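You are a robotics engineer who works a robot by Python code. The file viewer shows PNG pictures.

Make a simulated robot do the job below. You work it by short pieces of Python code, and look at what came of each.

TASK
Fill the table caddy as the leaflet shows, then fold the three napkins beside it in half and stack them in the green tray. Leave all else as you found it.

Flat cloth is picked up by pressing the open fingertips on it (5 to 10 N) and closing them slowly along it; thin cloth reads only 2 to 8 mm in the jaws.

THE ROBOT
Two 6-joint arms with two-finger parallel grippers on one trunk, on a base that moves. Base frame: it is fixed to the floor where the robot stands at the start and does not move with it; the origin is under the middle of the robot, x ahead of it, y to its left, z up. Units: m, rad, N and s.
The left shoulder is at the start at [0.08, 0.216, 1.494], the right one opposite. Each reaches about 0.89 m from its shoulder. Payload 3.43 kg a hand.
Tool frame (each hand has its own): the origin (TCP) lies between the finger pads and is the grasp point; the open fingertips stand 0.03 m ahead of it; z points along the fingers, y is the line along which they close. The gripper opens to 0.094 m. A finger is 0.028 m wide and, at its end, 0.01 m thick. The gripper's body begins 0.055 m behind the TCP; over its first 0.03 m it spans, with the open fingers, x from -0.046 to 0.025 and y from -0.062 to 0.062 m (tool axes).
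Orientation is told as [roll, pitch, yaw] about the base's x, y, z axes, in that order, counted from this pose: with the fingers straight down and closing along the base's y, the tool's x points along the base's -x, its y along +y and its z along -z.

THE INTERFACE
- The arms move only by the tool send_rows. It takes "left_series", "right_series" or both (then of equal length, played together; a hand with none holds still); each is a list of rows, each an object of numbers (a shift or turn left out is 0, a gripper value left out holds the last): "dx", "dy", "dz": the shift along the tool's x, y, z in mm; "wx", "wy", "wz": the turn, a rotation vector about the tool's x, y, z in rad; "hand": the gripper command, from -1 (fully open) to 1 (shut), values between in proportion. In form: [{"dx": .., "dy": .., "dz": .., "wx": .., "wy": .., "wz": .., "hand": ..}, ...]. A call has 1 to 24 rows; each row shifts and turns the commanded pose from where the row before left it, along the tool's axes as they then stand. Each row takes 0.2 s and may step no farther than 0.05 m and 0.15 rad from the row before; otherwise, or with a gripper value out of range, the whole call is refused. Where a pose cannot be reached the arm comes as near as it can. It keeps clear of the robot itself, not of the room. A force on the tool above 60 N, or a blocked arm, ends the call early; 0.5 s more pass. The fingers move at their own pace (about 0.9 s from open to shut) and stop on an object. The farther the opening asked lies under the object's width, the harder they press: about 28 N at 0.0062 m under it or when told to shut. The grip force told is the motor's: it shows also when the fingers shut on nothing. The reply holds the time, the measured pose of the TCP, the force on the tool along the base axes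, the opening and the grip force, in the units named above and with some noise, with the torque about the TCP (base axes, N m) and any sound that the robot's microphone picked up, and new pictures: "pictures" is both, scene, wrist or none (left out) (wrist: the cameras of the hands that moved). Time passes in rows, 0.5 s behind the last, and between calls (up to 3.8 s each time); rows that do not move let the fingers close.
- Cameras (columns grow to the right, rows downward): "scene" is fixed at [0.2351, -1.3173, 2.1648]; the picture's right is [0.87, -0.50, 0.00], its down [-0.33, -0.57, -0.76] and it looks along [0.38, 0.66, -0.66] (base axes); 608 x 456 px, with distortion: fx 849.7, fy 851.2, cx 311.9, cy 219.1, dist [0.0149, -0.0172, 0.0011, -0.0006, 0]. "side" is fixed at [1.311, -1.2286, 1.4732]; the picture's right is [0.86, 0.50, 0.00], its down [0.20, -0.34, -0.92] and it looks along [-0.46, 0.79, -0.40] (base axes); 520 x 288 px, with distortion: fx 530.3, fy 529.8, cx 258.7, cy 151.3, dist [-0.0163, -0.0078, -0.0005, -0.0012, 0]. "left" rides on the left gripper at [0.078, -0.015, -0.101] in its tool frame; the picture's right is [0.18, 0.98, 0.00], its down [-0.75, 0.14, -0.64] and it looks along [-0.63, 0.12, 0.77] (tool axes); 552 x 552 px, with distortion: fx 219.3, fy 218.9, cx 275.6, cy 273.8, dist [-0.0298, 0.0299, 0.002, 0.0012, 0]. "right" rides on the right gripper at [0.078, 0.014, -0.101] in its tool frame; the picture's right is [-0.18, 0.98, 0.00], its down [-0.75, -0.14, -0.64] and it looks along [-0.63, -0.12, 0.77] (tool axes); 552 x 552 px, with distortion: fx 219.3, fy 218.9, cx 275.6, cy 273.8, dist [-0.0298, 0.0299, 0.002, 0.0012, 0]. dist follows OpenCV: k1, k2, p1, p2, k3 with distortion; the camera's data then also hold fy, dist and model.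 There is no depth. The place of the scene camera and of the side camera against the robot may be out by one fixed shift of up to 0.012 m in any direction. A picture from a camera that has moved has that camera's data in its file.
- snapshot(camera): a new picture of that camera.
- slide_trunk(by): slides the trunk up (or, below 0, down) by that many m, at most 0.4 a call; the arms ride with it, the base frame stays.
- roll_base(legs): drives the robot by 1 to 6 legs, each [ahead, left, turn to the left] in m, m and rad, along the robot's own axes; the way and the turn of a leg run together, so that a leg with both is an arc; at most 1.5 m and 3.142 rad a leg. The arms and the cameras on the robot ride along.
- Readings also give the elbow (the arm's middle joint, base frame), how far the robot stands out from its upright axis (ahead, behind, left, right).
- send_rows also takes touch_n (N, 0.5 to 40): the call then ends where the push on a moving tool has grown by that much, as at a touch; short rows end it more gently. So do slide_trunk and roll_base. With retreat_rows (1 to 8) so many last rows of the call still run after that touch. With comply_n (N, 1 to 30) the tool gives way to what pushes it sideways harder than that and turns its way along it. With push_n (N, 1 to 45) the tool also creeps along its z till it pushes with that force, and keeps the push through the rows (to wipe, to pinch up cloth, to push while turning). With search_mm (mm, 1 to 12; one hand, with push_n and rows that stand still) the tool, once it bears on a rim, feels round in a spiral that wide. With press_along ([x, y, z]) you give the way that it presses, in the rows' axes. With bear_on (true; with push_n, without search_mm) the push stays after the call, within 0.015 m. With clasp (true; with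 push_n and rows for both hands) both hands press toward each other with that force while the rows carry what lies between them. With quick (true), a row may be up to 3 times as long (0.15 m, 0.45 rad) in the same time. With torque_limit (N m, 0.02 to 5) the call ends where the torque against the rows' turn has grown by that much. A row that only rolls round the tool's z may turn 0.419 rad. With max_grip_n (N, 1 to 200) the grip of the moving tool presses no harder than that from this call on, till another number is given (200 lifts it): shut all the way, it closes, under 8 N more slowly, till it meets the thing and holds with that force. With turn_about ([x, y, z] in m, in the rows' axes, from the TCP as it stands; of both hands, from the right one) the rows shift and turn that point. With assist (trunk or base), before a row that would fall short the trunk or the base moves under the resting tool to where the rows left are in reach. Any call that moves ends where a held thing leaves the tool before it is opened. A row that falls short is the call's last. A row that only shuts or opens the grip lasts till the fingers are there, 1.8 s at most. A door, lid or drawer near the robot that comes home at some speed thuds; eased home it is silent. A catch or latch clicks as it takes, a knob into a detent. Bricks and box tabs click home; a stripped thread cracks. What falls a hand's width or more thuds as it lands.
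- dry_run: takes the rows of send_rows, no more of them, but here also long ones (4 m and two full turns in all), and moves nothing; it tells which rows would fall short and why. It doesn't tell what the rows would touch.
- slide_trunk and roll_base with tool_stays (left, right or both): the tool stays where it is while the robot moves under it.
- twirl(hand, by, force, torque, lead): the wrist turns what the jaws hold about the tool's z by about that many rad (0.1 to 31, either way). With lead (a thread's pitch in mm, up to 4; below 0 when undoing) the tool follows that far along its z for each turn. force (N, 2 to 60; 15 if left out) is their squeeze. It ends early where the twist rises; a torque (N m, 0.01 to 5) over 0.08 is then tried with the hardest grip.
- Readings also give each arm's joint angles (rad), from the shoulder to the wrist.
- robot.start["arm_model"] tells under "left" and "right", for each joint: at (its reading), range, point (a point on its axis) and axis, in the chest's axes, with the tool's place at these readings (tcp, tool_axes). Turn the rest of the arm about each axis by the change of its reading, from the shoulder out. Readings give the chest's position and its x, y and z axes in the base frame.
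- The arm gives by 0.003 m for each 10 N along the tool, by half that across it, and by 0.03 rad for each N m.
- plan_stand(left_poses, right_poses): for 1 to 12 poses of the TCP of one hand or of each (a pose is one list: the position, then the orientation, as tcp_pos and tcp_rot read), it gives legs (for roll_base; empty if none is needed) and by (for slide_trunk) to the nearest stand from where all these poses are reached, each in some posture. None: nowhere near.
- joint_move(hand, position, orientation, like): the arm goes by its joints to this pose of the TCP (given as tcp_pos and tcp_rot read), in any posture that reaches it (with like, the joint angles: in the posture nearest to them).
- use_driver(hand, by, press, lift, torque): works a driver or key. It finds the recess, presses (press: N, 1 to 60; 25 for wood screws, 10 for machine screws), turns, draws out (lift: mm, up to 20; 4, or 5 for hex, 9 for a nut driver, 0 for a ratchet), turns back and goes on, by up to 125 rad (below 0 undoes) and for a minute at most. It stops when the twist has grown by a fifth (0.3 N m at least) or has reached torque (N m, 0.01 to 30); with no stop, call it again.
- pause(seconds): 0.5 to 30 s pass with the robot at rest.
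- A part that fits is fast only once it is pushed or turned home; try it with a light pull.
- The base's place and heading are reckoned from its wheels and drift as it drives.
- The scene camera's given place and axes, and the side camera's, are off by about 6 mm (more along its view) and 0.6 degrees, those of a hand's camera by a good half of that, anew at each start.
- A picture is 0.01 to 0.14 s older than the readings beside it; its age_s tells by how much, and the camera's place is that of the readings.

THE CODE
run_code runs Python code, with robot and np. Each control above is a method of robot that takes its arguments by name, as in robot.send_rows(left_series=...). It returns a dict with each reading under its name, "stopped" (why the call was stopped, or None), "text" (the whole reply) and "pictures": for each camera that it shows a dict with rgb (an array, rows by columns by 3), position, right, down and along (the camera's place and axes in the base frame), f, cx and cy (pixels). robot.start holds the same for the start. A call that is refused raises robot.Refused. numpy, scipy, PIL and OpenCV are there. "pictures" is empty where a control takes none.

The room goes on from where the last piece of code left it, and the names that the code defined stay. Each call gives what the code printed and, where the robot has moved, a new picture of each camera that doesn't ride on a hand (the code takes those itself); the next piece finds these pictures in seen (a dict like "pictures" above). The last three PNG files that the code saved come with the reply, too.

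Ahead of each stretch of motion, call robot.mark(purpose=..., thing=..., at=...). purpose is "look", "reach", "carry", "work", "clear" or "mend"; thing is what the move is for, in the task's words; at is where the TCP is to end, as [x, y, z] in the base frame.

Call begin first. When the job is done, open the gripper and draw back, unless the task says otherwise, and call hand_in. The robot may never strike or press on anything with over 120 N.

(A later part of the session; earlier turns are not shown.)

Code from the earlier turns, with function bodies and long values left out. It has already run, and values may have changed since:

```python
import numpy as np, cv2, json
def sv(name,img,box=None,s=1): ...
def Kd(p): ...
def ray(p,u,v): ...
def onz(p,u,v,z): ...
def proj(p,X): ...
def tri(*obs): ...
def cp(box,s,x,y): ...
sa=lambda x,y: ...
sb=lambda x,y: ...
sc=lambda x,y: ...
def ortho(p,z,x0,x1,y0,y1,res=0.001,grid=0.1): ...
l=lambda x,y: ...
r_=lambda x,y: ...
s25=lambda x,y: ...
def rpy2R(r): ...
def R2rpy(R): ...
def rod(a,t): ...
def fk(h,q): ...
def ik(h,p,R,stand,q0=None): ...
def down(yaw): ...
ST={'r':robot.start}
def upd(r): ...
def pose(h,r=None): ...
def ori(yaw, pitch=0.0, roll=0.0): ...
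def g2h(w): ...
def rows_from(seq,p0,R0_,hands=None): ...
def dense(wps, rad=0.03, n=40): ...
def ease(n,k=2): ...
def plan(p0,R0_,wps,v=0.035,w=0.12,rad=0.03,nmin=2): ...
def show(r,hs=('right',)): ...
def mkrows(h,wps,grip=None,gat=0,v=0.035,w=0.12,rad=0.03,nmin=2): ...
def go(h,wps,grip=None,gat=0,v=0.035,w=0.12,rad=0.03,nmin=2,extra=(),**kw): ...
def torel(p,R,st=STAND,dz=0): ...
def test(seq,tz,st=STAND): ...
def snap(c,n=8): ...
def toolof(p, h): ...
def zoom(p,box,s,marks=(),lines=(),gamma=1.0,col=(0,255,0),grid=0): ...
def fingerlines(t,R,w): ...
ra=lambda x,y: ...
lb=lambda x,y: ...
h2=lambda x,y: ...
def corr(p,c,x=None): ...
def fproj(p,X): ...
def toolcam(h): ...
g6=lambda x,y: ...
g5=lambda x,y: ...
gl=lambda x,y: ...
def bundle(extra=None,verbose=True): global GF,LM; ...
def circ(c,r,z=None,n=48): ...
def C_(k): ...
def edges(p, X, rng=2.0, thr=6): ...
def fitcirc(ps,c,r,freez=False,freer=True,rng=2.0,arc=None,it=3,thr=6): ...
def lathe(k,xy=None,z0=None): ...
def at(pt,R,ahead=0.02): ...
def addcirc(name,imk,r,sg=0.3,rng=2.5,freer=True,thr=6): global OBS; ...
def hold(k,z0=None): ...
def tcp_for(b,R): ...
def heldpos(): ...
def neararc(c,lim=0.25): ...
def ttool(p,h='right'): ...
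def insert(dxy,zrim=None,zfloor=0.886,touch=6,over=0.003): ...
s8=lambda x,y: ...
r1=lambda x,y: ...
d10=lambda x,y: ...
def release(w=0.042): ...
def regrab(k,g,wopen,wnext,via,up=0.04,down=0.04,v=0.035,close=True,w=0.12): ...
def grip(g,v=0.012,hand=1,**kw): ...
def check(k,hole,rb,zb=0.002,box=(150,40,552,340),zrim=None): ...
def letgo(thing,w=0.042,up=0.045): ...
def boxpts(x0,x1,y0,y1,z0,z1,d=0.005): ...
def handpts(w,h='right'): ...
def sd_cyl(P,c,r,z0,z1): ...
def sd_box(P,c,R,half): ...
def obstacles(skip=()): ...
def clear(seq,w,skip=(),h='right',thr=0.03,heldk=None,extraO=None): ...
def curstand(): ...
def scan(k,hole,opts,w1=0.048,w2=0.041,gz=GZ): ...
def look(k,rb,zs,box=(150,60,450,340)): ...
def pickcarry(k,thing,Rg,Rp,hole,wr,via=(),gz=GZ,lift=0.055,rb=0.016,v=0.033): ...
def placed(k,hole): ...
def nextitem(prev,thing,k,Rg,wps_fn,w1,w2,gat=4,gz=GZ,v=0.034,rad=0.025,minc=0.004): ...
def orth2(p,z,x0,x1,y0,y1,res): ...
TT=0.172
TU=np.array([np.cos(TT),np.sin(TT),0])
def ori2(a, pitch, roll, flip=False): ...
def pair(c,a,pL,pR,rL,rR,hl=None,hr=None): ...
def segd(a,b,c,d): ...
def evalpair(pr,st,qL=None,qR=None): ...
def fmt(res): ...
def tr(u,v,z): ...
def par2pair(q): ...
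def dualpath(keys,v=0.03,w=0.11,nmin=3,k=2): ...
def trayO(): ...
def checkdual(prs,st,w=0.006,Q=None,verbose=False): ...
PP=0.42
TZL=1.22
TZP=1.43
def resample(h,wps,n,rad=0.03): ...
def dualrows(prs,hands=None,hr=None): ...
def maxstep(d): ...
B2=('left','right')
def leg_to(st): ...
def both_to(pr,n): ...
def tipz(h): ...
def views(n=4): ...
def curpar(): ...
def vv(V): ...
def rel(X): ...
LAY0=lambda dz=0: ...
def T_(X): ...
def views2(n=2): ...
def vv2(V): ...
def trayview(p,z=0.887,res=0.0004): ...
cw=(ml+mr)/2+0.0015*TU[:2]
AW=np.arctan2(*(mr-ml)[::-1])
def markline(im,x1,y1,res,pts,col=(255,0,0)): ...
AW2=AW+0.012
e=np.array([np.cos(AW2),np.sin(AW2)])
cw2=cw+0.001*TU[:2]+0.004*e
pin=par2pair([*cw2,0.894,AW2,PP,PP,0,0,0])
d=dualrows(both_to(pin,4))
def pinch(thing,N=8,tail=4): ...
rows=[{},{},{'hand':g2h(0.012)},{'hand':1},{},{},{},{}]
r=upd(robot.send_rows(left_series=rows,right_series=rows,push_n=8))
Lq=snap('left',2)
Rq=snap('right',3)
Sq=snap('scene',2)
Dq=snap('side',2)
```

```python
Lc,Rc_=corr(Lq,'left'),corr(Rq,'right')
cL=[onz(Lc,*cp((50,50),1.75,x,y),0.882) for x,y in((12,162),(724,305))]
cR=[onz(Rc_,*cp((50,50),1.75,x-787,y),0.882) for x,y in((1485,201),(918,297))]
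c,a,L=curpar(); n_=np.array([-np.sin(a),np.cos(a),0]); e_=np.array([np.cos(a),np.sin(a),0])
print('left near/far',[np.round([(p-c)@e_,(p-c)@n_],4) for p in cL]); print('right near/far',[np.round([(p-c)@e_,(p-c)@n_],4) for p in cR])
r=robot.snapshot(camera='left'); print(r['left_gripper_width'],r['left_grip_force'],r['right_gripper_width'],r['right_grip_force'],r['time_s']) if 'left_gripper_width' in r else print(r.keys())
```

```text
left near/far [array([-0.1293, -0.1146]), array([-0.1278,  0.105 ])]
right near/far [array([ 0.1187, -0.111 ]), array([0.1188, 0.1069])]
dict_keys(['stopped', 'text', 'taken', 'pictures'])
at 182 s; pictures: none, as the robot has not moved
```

```python
c,a,L=curpar(); HL=0.088; HRt=L-HL; c,a,L=curpar(); print(c,a,L,HRt)
st=curstand()
KL=[[*c,a,PP,PP,0,0,0],[*(c*[1,1,0]+[0,0,0.95]),a,PP,PP,0.0,0.06,0],[*(c*[1,1,0]+[0.006,-0.004,1.025]),a+0.03,PP,PP,0.05,0.30,0]]
prs,Q=dualpath(KL,v=0.022,w=0.09); print(len(prs)); checkdual(prs,st,0.004)
LAYW=lambda dz=0:[*tr(-0.003,-0.056,1.016+dz),TT,PP,0.58,-0.70,-0.03,0.04]
KC=[KL[-1],[0.80,0.18,1.085,-0.95,PP,.47,0.0,.40,0],[0.93,0.08,1.16,-0.40,PP,.53,-.32,.25,.03],LAYW(TZP-TZL)]
prs2,Q2=dualpath(KC,v=0.038,w=0.12); print(len(prs2)); checkdual(prs2,st,0.004,Q2,verbose=True)
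```

```text
[0.71146747 0.24597944 0.89119449] -1.4059484477122488 0.17210857230635315 0.08410857230635316
9
    5 L 0.000 q4 1.18 q6 -1.92 q7 -1.80 | R 0.001 q4 1.18 q6 -2.01 q7 -0.80 | gap 0.153
    6 L 0.000 q4 1.25 q6 -1.96 q7 -1.77 | R 0.006 q4 1.27 q6 -2.01 q7 -0.82 | gap 0.150
    7 L 0.000 q4 1.29 q6 -1.98 q7 -1.75 | R 0.007 q4 1.33 q6 -2.01 q7 -0.84 | gap 0.149
    8 L 0.000 q4 1.31 q6 -1.99 q7 -1.73 | R 0.007 q4 1.36 q6 -2.01 q7 -0.84 | gap 0.149
  errL,errR,gap,q4L,q4R,q6,q7R [0.    0.007 0.149 0.863 0.709 2.007 0.844]
  L {('finger', 'table'): (0.0072, 0)} R {('finger', 'table'): (0.0072, 0)}
17
    0 L 0.000 q4 1.34 q6 -1.99 q7 -1.68 | R 0.003 q4 1.39 q6 -2.01 q7 -0.90 | gap 0.152
    1 L 0.000 q4 1.38 q6 -1.99 q7 -1.57 | R 0.000 q4 1.45 q6 -1.98 q7 -1.01 | gap 0.158
    2 L 0.000 q4 1.44 q6 -1.98 q7 -1.39 | R 0.000 q4 1.52 q6 -1.92 q7 -1.18 | gap 0.157
    3 L 0.000 q4 1.48 q6 -1.98 q7 -1.22 | R 0.000 q4 1.58 q6 -1.86 q7 -1.34 | gap 0.156
    4 L 0.000 q4 1.50 q6 -1.97 q7 -1.05 | R 0.000 q4 1.61 q6 -1.81 q7 -1.50 | gap 0.155
    5 L 0.000 q4 1.48 q6 -1.96 q7 -0.88 | R 0.000 q4 1.62 q6 -1.77 q7 -1.66 | gap 0.154
    6 L 0.000 q4 1.43 q6 -1.95 q7 -0.72 | R 0.000 q4 1.60 q6 -1.75 q7 -1.80 | gap 0.153
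    7 L 0.000 q4 1.37 q6 -1.92 q7 -0.56 | R 0.000 q4 1.56 q6 -1.73 q7 -1.94 | gap 0.152
    8 L 0.000 q4 1.29 q6 -1.89 q7 -0.42 | R 0.000 q4 1.51 q6 -1.71 q7 -2.07 | gap 0.152
    9 L 0.000 q4 1.22 q6 -1.84 q7 -0.28 | R 0.000 q4 1.44 q6 -1.69 q7 -2.20 | gap 0.151
    10 L 0.000 q4 1.15 q6 -1.77 q7 -0.15 | R 0.000 q4 1.36 q6 -1.66 q7 -2.32 | gap 0.147
    11 L 0.000 q4 1.08 q6 -1.70 q7 -0.02 | R 0.000 q4 1.27 q6 -1.62 q7 -2.45 | gap 0.139
    12 L 0.000 q4 1.00 q6 -1.61 q7 0.10 | R 0.000 q4 1.17 q6 -1.58 q7 -2.57 | gap 0.130
    13 L 0.000 q4 0.91 q6 -1.51 q7 0.20 | R 0.000 q4 1.06 q6 -1.54 q7 -2.70 | gap 0.121
    14 L 0.000 q4 0.82 q6 -1.40 q7 0.31 | R 0.000 q4 0.93 q6 -1.48 q7 -2.82 | gap 0.113
    15 L 0.000 q4 0.75 q6 -1.32 q7 0.37 | R 0.000 q4 0.84 q6 -1.43 q7 -2.90 | gap 0.109
    16 L 0.000 q4 0.71 q6 -1.27 q7 0.40 | R 0.000 q4 0.79 q6 -1.41 q7 -2.94 | gap 0.106
  errL,errR,gap,q4L,q4R,q6,q7R [0.    0.003 0.106 0.711 0.79  2.007 2.937]
  L {} R {}
  cloth {'wall': 0.033}
at 182 s; pictures: none, as the robot has not moved
```

```python
KL=[[*c,a,PP,PP,0,0,0],[*(c*[1,1,0]+[0,0,0.95]),a,PP,PP,0.0,0.11,0],[*(c*[1,1,0]+[0.008,-0.004,1.025]),a+0.03,PP,PP,0.06,0.36,0]]
prs,Q=dualpath(KL,v=0.022,w=0.09); print(len(prs)); checkdual(prs,st,0.004)
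cur=(pose('left'),pose('right')); prs=[cur]+prs
d=dualrows(prs); t=robot.dry_run(**d)['text']; print(maxstep(d),t[:300]); assert t.startswith('every row')
robot.mark(purpose='work',thing='white napkin',at=list(prs[-1][1][0]))
r=upd(robot.send_rows(**d)); show(r,B2); print(curpar())
Lq=snap('left',2); Rq=snap('right',3); Sq=snap('scene',2); Dq=snap('side',2)
sv('a.png',np.hstack([zoom(Lq,(50,50,500,400),1.75,gamma=1),zoom(Rq,(50,50,500,400),1.75,gamma=1)]))
sv('b.png',np.hstack([zoom(Sq,(80,80,260,240),4.5),zoom(Dq,(270,35,400,155),6)]))
```

```text
9
  errL,errR,gap,q4L,q4R,q6,q7R [0.    0.    0.146 0.863 0.719 2.004 0.83 ]
  L {('finger', 'table'): (0.0072, 0)} R {('finger', 'table'): (0.0071, 0)}
[np.float64(19.16), np.float64(0.069)] every row is in reach
t 184.3 stopped None
left [0.6992, 0.3367, 1.0427] [0.066, -0.421, -1.407] F [0.9, 0.5, 0.2] w 0.0023 g 3.5
right [0.7275, 0.1671, 1.0405] [-0.379, 0.398, 1.613] F [1.5, -0.1, -2.5] w 0.002 g 3.4
  | left joints allow a turn about the tool's z of: [1.222, -4.712]
  | right joints allow a turn about the tool's z of: [3.84, -2.094]
  | stops so far: 1
(array([0.72019675, 0.24079966, 1.01950155]), np.float64(-1.367986271664498), np.float64(0.1719381985215815))
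at 186 s; pictures: scene, side, a.png, b.png
```

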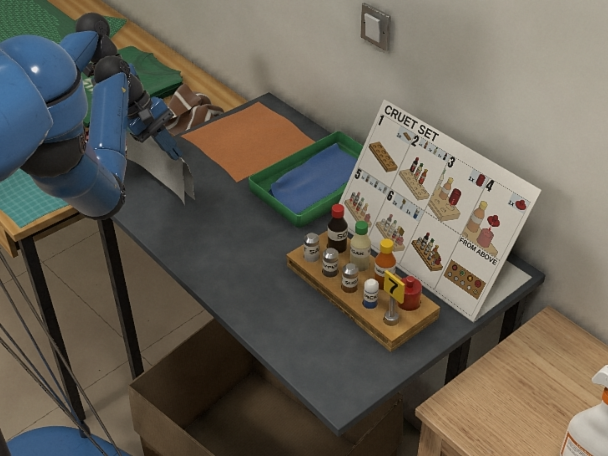

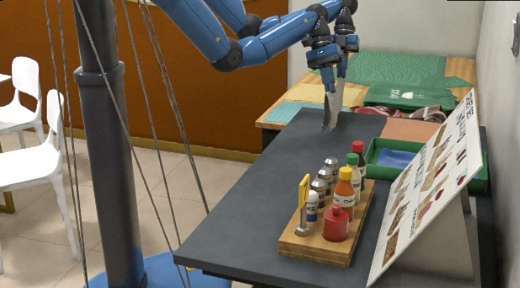

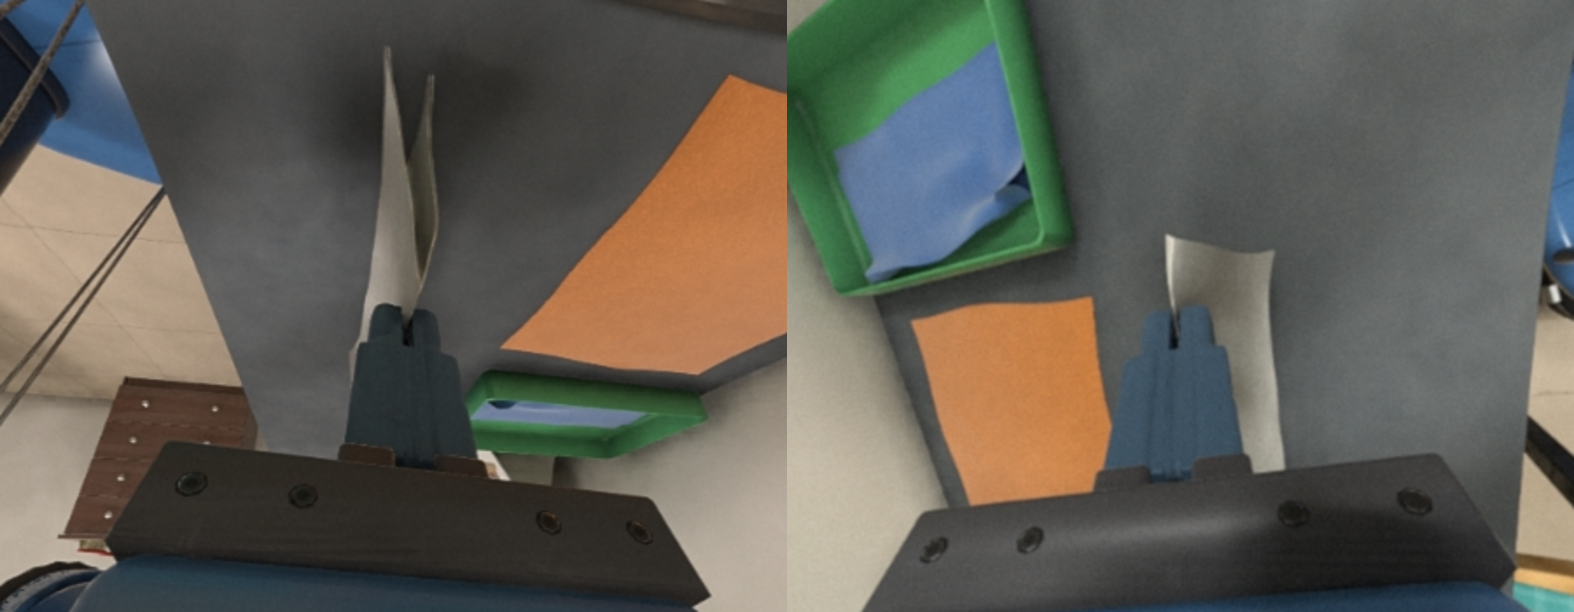

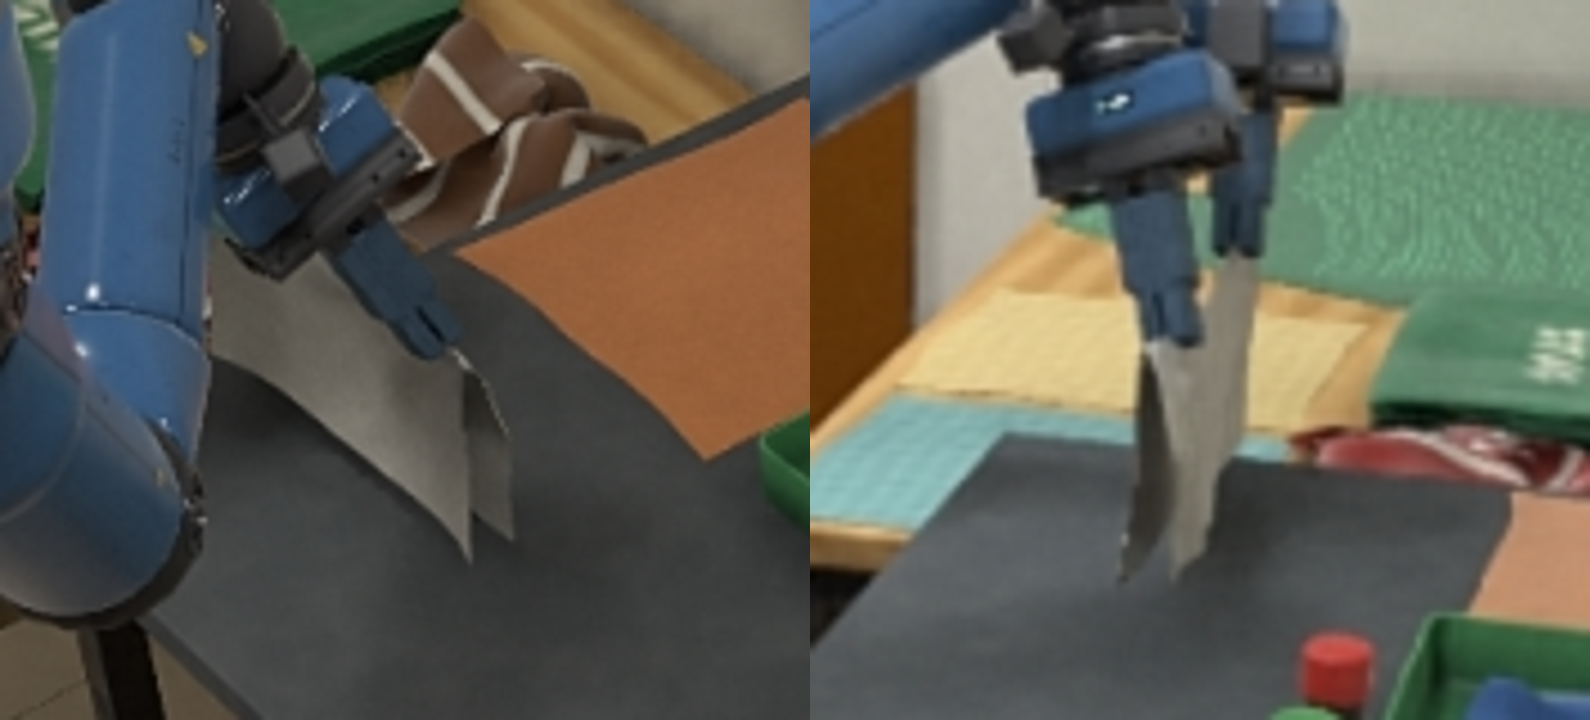

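```python
c,a,L=curpar()
KC=[[*c,a,PP,PP,0.06,0.36,0],[0.80,0.18,1.085,-0.95,PP,.47,0.0,.42,0],[0.93,0.08,1.16,-0.40,PP,.53,-.32,.25,.03],LAYW(TZP-TZL)]
prs2,Q2=dualpath(KC,v=0.036,w=0.12); print(len(prs2)); checkdual(prs2,curstand(),0.004,Q2)
cur=(pose('left'),pose('right')); prs=[cur]+prs2
d=dualrows(prs,[1]*len(prs)); t=robot.dry_run(**d)['text']; print(maxstep(d),t[:300]); assert t.startswith('every row')
robot.mark(purpose='carry',thing='white napkin',at=list(prs[-1][1][0]))
r=upd(robot.send_rows(**d)); show(r,B2); c,a,L=curpar(); print(T_(c),a,L)
Lq=snap('left',2); Rq=snap('right',3); Sq=snap('scene',2); Dq=snap('side',2)
sv('a.png',np.hstack([zoom(Lq,(50,0,500,400),1.75,gamma=1),zoom(Rq,(50,0,500,400),1.75,gamma=1)]))
sv('b.png',np.hstack([zoom(Sq,(230,0,430,230),3.5),zoom(Dq,(340,0,520,201),4.006)[:805]]))
```

```text
17
  errL,errR,gap,q4L,q4R,q6,q7R [0.    0.    0.105 0.733 0.812 1.979 2.939]
  L {} R {}
  cloth {'wall': 0.033}
[np.float64(35.875), np.float64(0.12)] every row is in reach
t 190.1 stopped None
left [0.9603, -0.0028, 1.2429] [-0.743, -0.316, 0.457] F [0.0, 1.5, 0.4] w 0.0023 g 3.4
right [1.1264, 0.0103, 1.2482] [0.011, 0.583, -2.995] F [-0.4, 2.1, -3.3] w 0.002 g 3.1
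  | left joints allow a turn about the tool's z of: [3.316, -0.175]
  | right joints allow a turn about the tool's z of: [5.934, 0.0]
  | stops so far: 1
[-0.0018 -0.0555  1.2264] 0.16299917386010074 0.16940324830113712
at 190 s; pictures: scene, side, a.png, b.png
```

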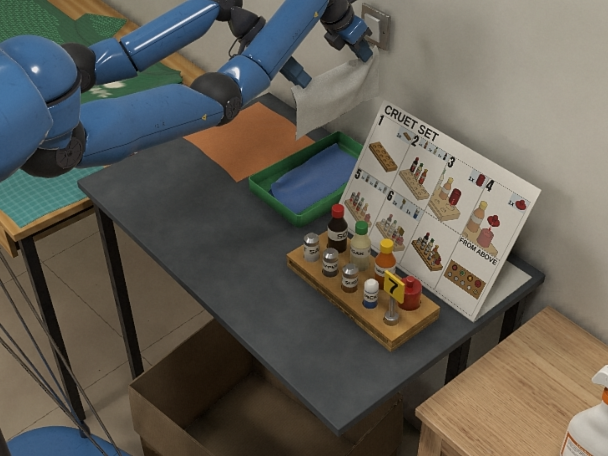

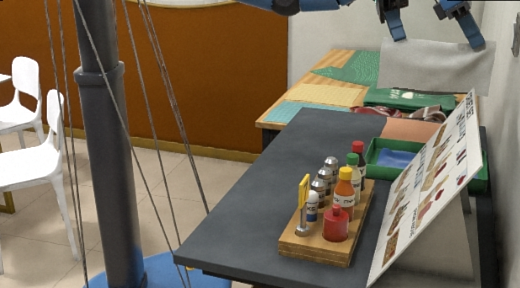

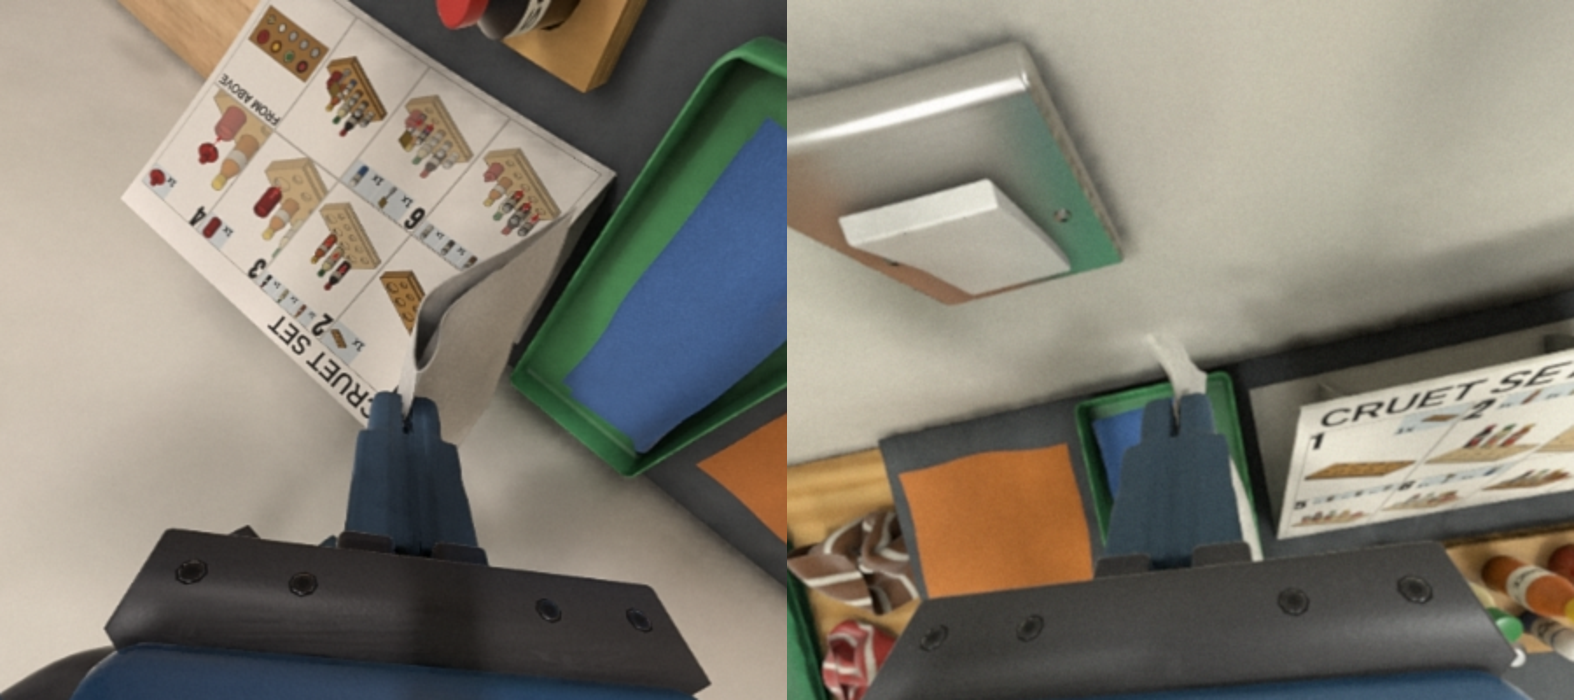

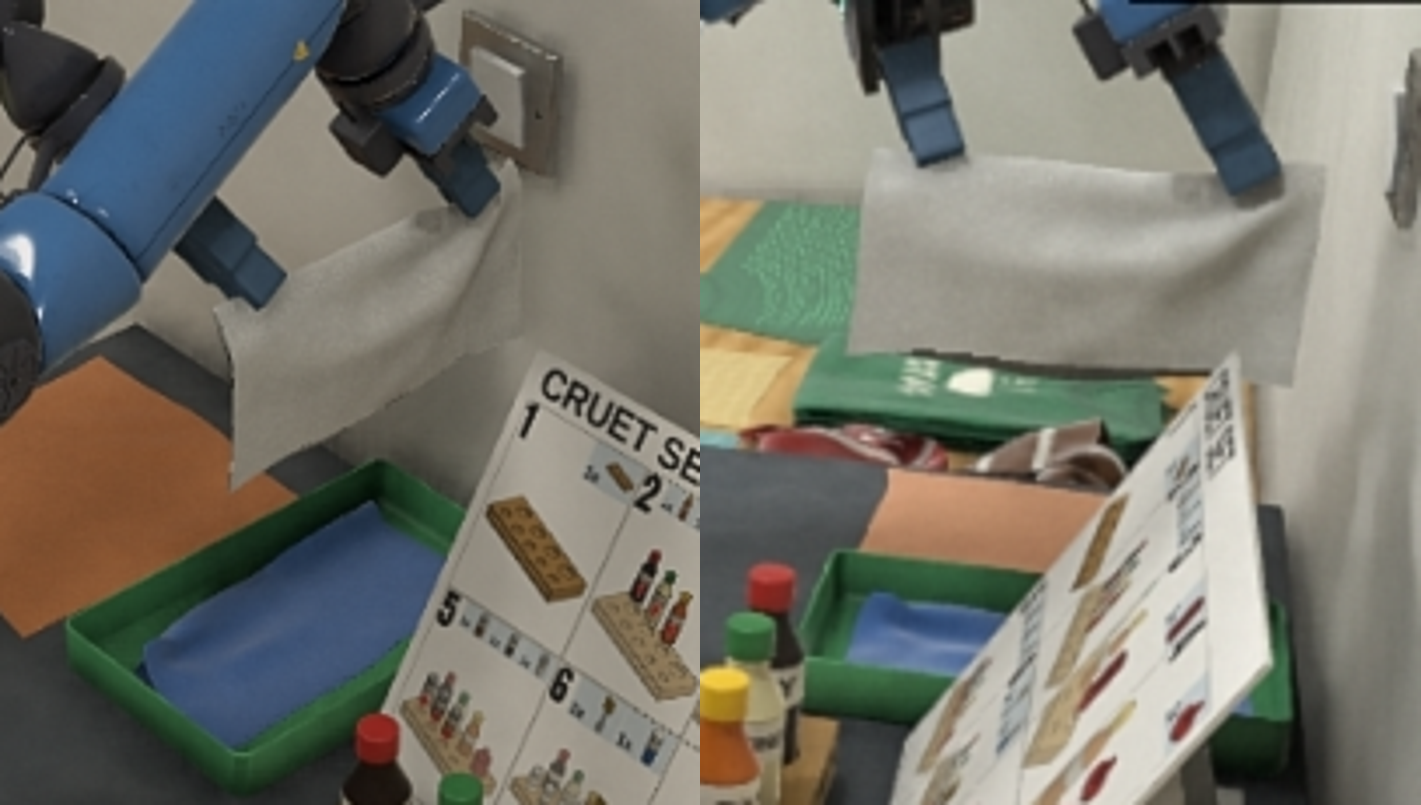

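```python
Lc,Rc_,Sc,Dc=corr(Lq,'left'),corr(Rq,'right'),corr(Sq,'scene'),corr(Dq,'side')
fS=lambda x,y:(Sc,*cp((230,0),3.5,x,y)); fD=lambda x,y:(Dc,*cp((340,0),4.006,x-700,y)); fL=lambda x,y:(Lc,*cp((50,0),1.75,x,y)); fR=lambda x,y:(Rc_,*cp((50,0),1.75,x-787,y))
for n,o in dict(nearbot=[fS(231,491),fD(849,352),fL(588,190)],neartop=[fS(214,306),fD(873,148)],fartop=[fS(515,160),fD(1326,167),fR(1149,337)],farbot=[fS(521,330),fD(1293,386)]).items():
    X,e=tri(*o); print(n,T_(X),e)
seq={h:[(pose(h)[0]-[0,0,z],pose(h)[1]) for z in np.linspace(0,0.21,15)] for h in B2}
for h in B2: print(h,clear(seq[h],0.004,h=h,extraO=trayO()))
```

```text
nearbot [-0.1323 -0.0706  1.1099] [0.0021, 0.0039, 0.0058]
neartop [-0.1261 -0.0521  1.2301] [0.0012, 0.0012]
fartop [ 0.1174 -0.0505  1.2351] [0.0014, 0.0009, 0.0013]
farbot [ 0.1199 -0.0622  1.1144] [0.0017, 0.0017]
left {}
right {('body', 'leaflet'): (0.0087, 14), ('cam', 'leaflet'): (0.0236, 14)}
at 190 s; pictures: none, as the robot has not moved
```

```python
dz=TZL-curstand()[3]
robot.mark(purpose='carry',thing='white napkin',at=list(pose('right')[0]+[0,0,dz]))
r=upd(robot.slide_trunk(by=float(dz))); show(r,B2); c,a,L=curpar(); print(T_(c),a,L,curstand())
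def laykeys(c,a,dz=0,dv=0,u=0.002):
    return [[*c,a,PP,0.58,-0.70,-0.03,0.04],
    [*tr(u,-0.048+dv,1.002+dz),TT,PP,0.59,-0.66,-0.01,0.02],
    [*tr(u,-0.029+dv,0.986+dz),TT,PP,0.60,-0.62,0,0],
    [*tr(u,-0.009+dv,0.966+dz),TT,PP,0.62,-0.60,0,0],
    [*tr(u,0.012+dv,0.947+dz),TT,PP,0.64,-0.60,0,0],
    [*tr(u,0.034+dv,0.931+dz),TT,PP,0.66,-0.60,0,0]]
KY=laykeys(c,a)
prs,Q=dualpath(KY,v=0.012,w=0.05); print(len(prs)); checkdual(prs,curstand(),0.004)
d=dualrows(prs); t=robot.dry_run(**d)['text']; print(maxstep(d),t[:300])
V=views2(2)
```

```text
t 193.7 stopped None
left [0.9594, -0.0035, 1.0341] [-0.743, -0.318, 0.457] F [1.3, 2.0, 0.2] w 0.0023 g 3.6
right [1.1254, 0.0107, 1.039] [0.009, 0.585, -2.997] F [1.0, -1.4, -3.0] w 0.002 g 3.8
  | stops so far: 1
[-0.0028 -0.0554  1.0174] 0.16956704244444962 0.1694951203900836 (0.2296, -0.0839, np.float64(0.4997457671421533), 1.2213)
13
  errL,errR,gap,q4L,q4R,q6,q7R [0.    0.    0.107 0.664 0.55  1.402 2.94 ]
  L {} R {('body', 'leaflet'): (0.0102, 0), ('cam', 'leaflet'): (0.0244, 0)}
[np.float64(11.557), np.float64(0.024)] every row is in reach
at 194 s; pictures: scene, side, a.png, b.png, c.png
```

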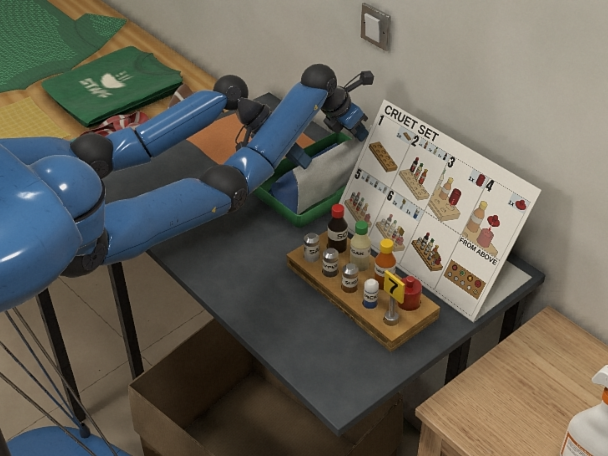

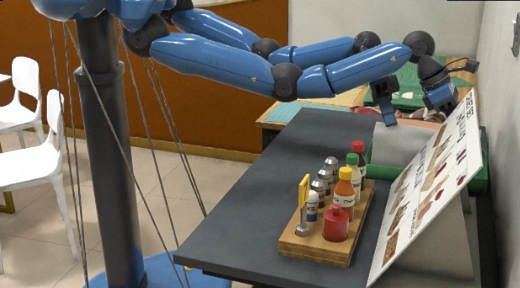

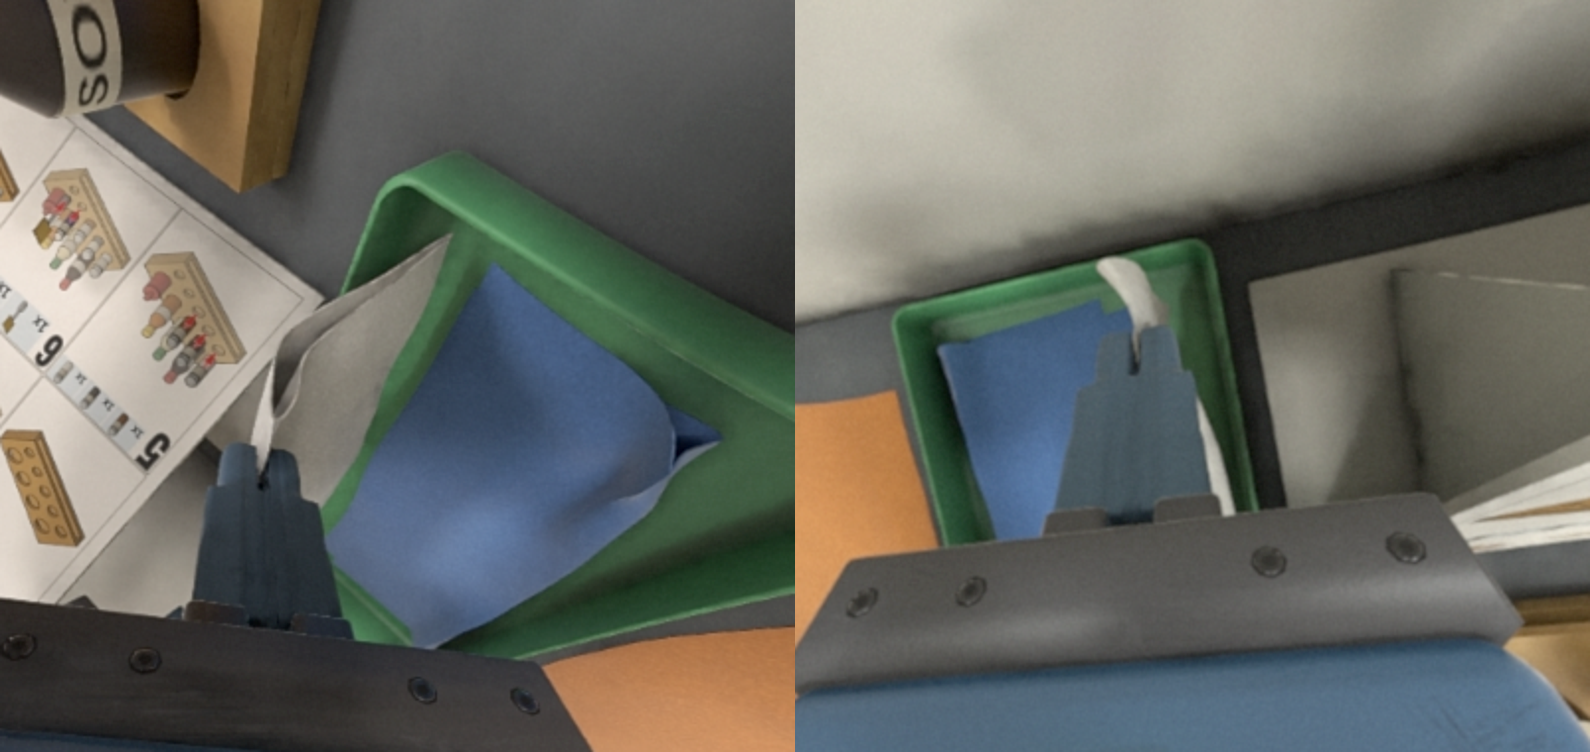

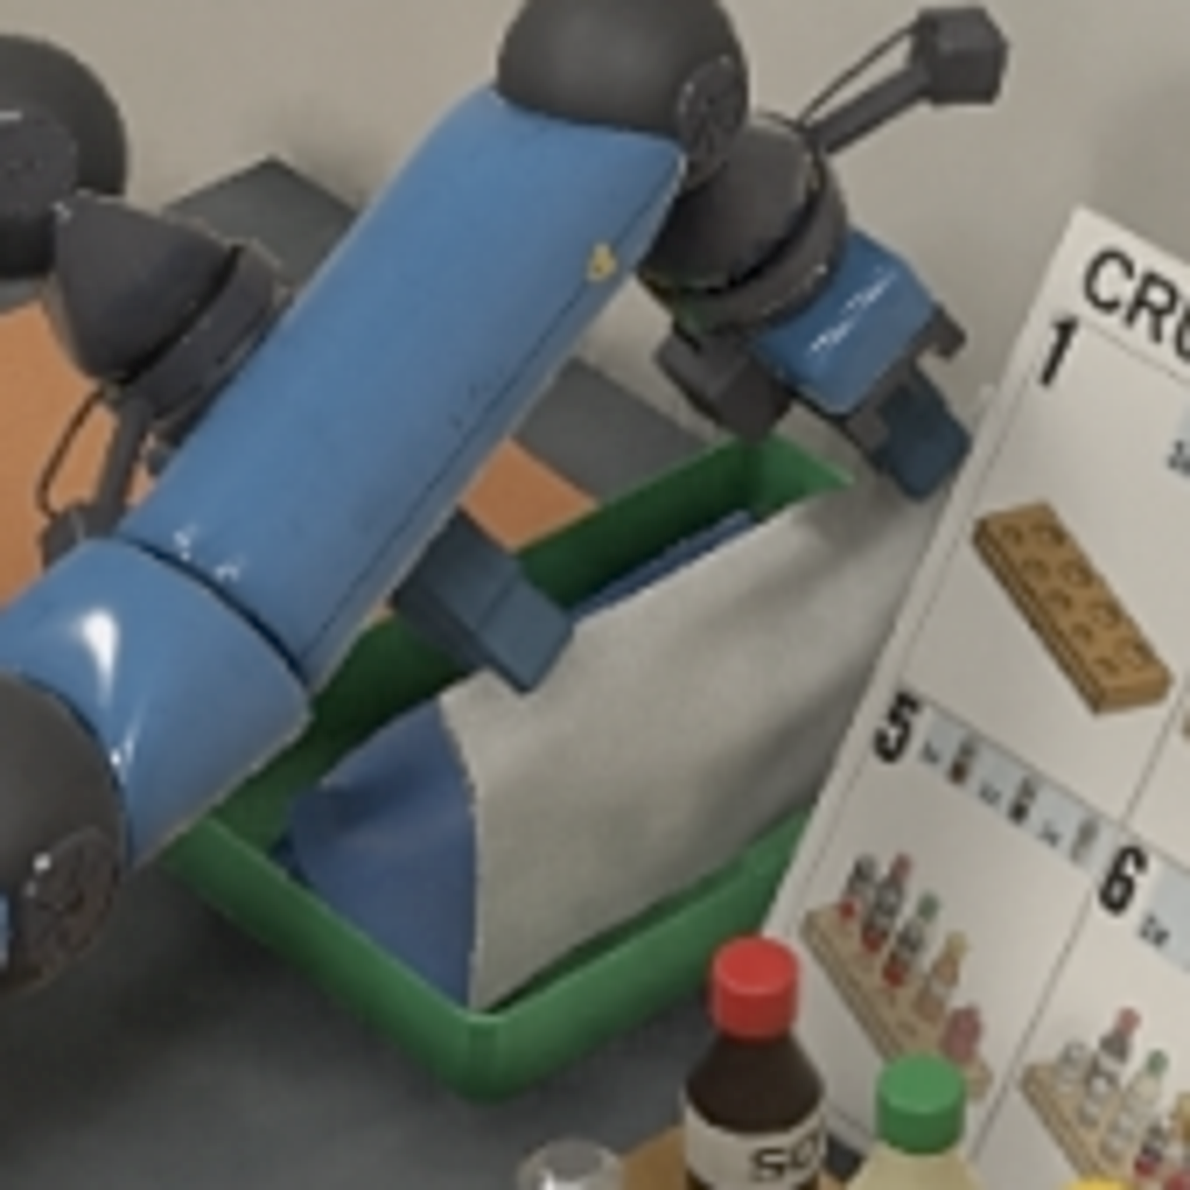

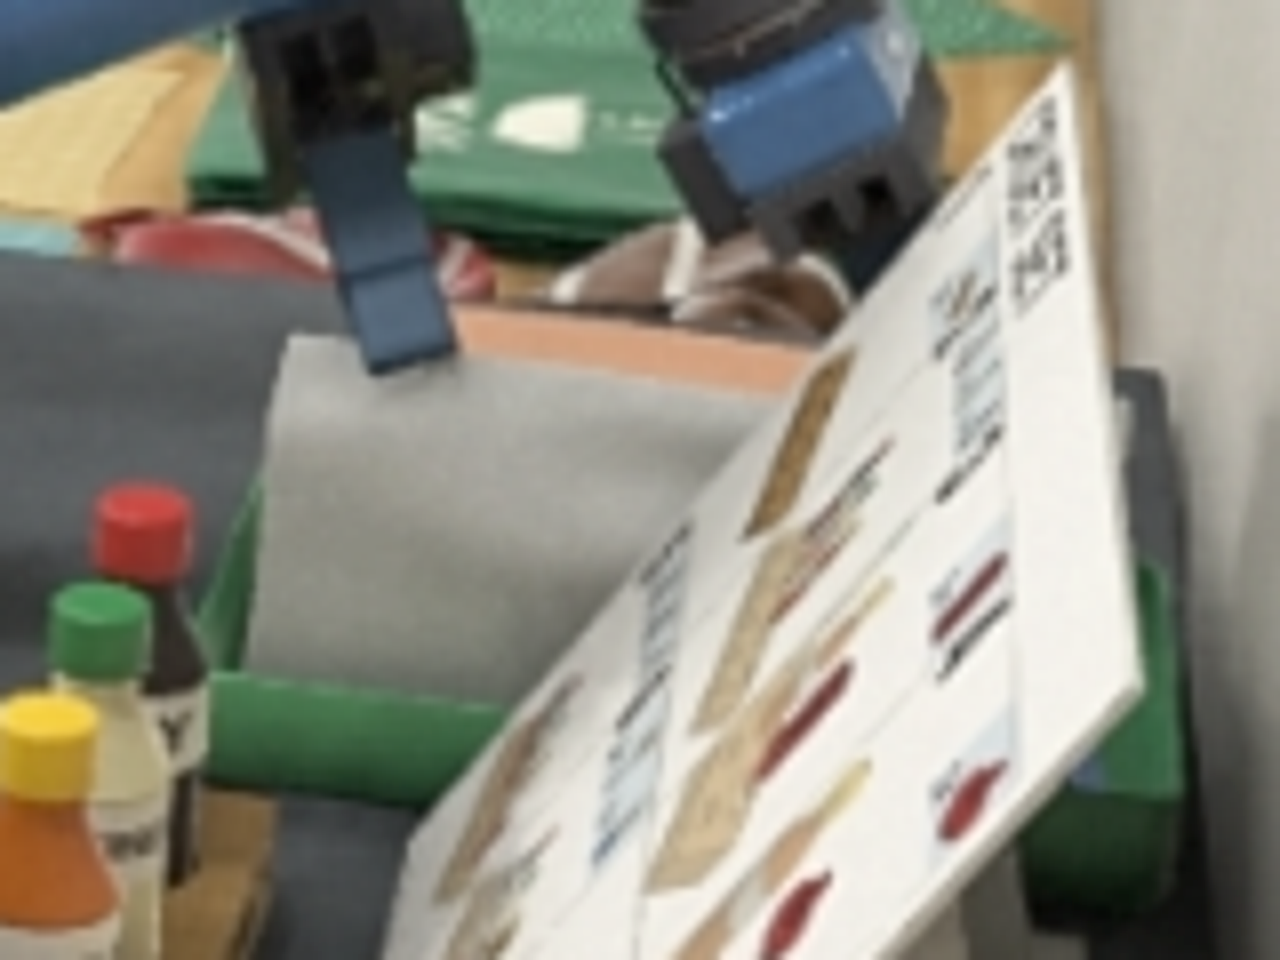

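```python
robot.mark(purpose='work',thing='white napkin',at=list(prs[-1][1][0]))
r=upd(robot.send_rows(**d)); show(r,B2); c,a,L=curpar(); print(T_(c),a,L)
V=views2(2)
```

```text
t 197.2 stopped None
left [0.9482, 0.0835, 0.9482] [-0.649, -0.339, 0.419] F [2.5, 0.6, 1.1] w 0.0023 g 3.7
right [1.1151, 0.0995, 0.9505] [-0.005, 0.655, -2.974] F [-1.0, -0.5, -0.4] w 0.002 g 4.1
  | left joints allow a turn about the tool's z of: [3.142, -0.698]
  | right joints allow a turn about the tool's z of: [5.76, -0.175]
  | stops so far: 1
[0.0024 0.0342 0.9301] 0.17367228072856772 0.17228856915130075
at 197 s; pictures: scene, side, a.png, b.png, c.png
```

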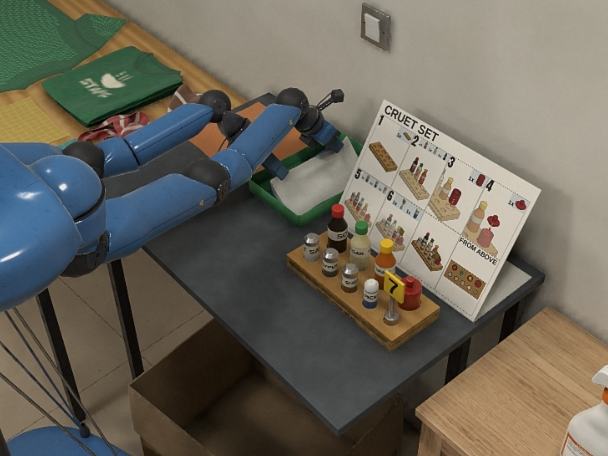

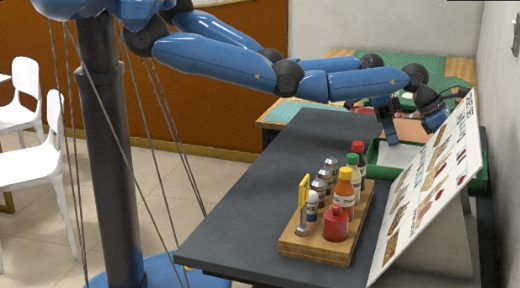

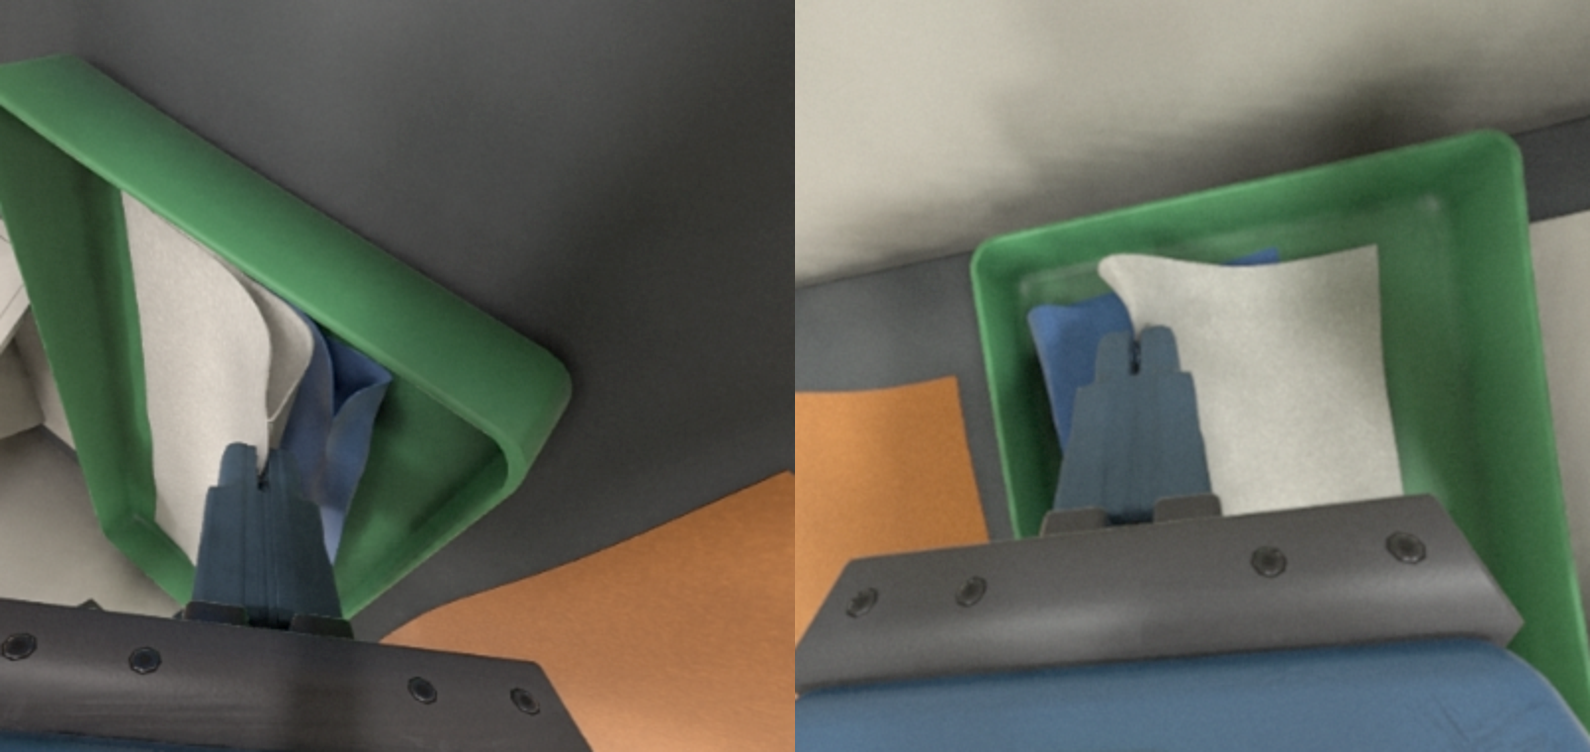

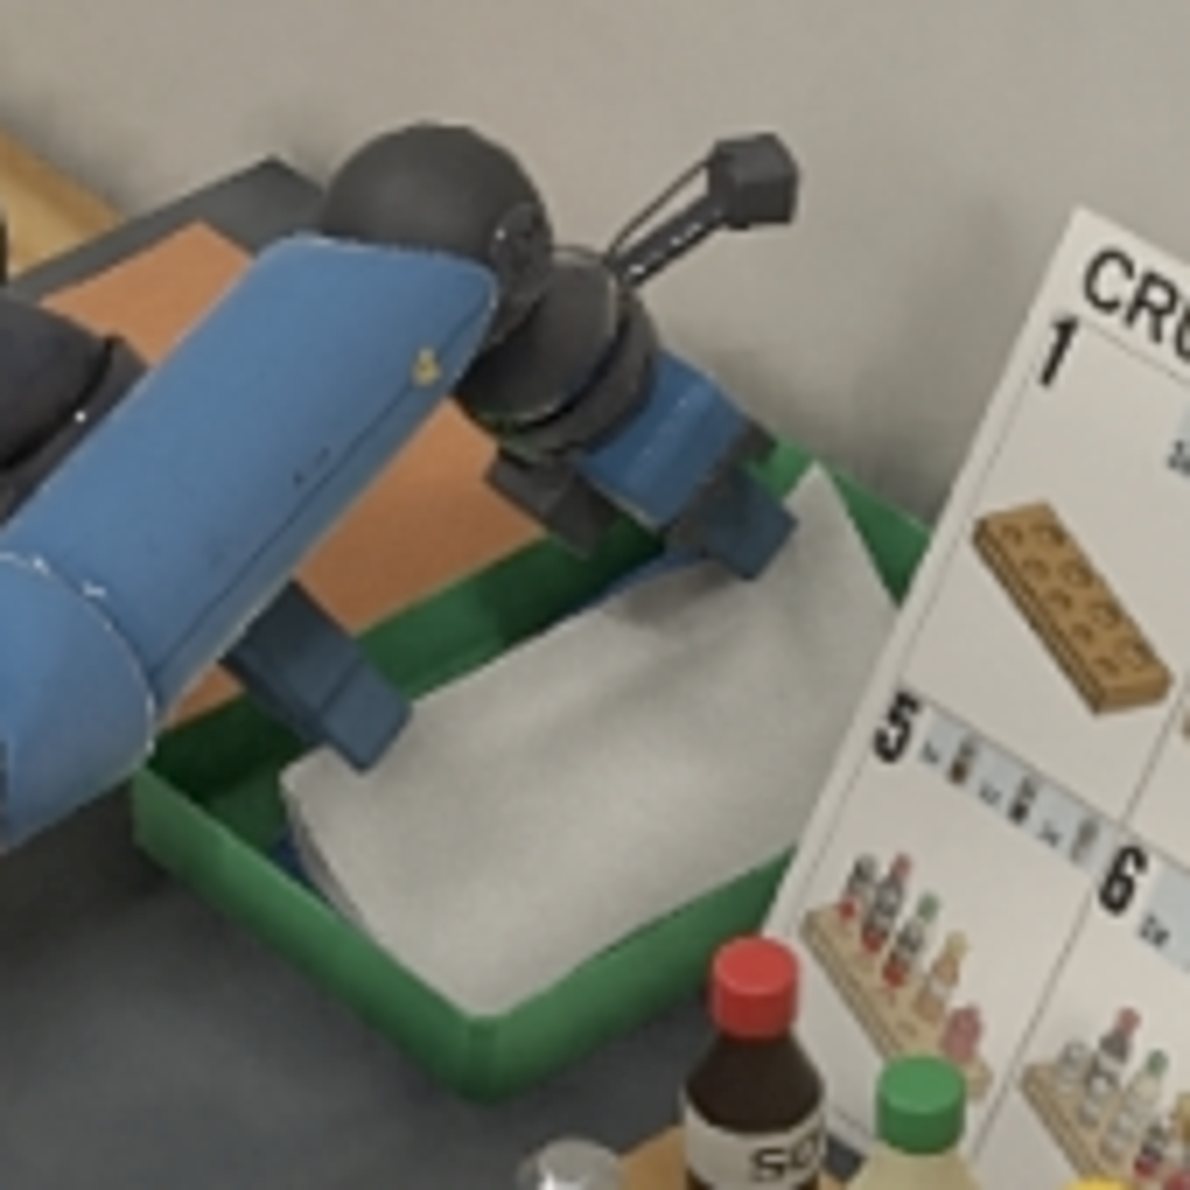

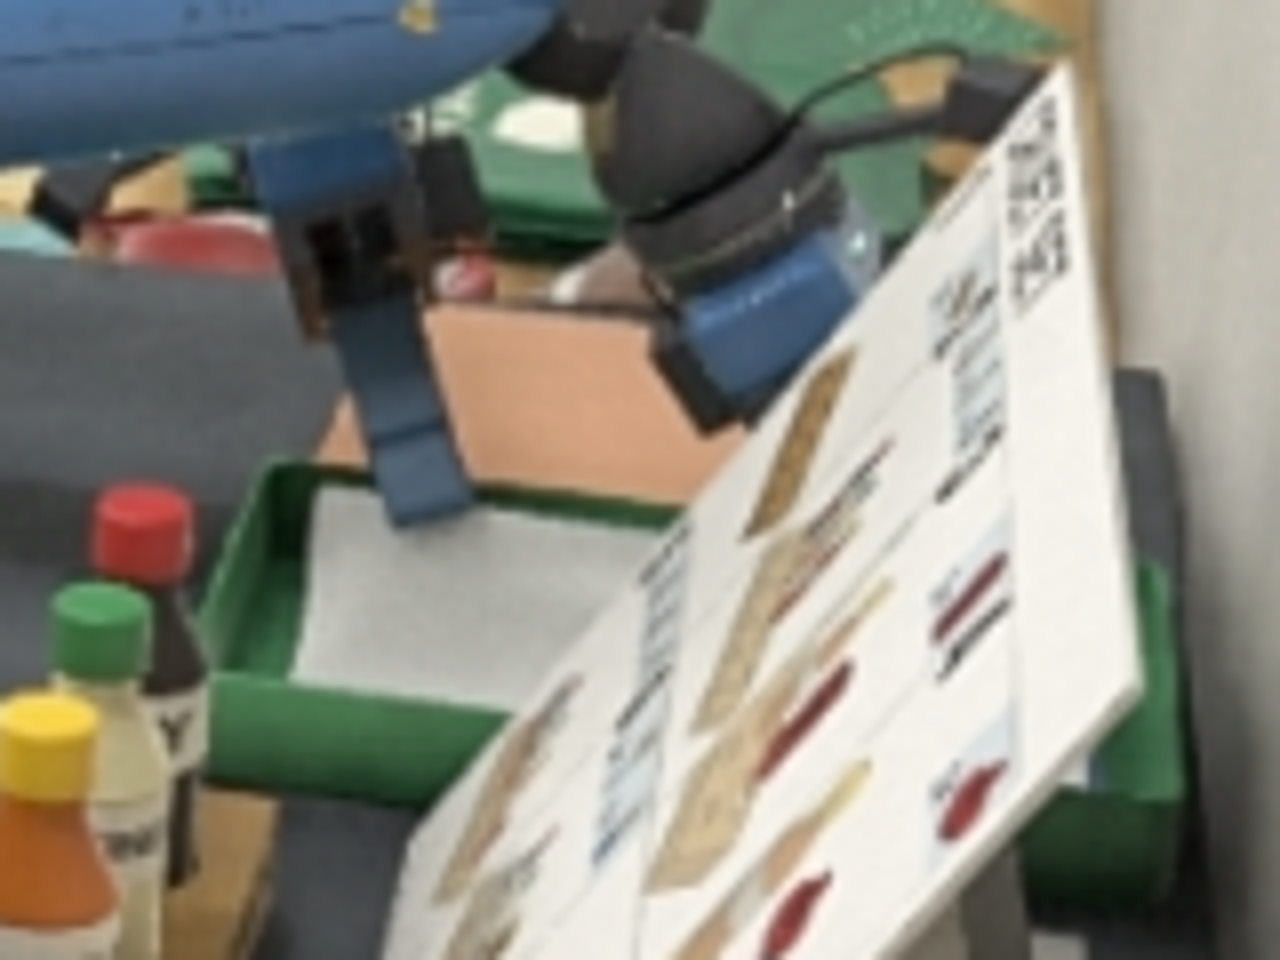

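```python
L_,R_,S_,D_=vv2(V)
for n,p in dict(far=R_(1377,246),farmid=R_(1400,492),near=L_(122,190),nearmid=L_(143,350),nearfar=L_(156,510)).items(): print(n,T_(onz(*p,0.889)))
print('near crease',T_(tri(L_(272,420),S_(283,772),D_(318,490))[0]), 'blue ridge',T_(tri(L_(336,412),L_(336,412),S_(288,803))[0]))
print('far crease',T_(tri(R_(1102,265),S_(815,462))[0]))
```

```text
far [ 0.1258 -0.0616  0.889 ]
farmid [ 0.0249 -0.0582  0.889 ]
near [-0.1217 -0.0688  0.889 ]
nearmid [-0.0565 -0.0631  0.889 ]
nearfar [ 0.0963 -0.0593  0.889 ]
near crease [-0.1238  0.0348  0.9338] blue ridge [-0.1169  0.0434  0.9116]
far crease [0.12   0.0417 0.9437]
at 197 s; pictures: none, as the robot has not moved
```

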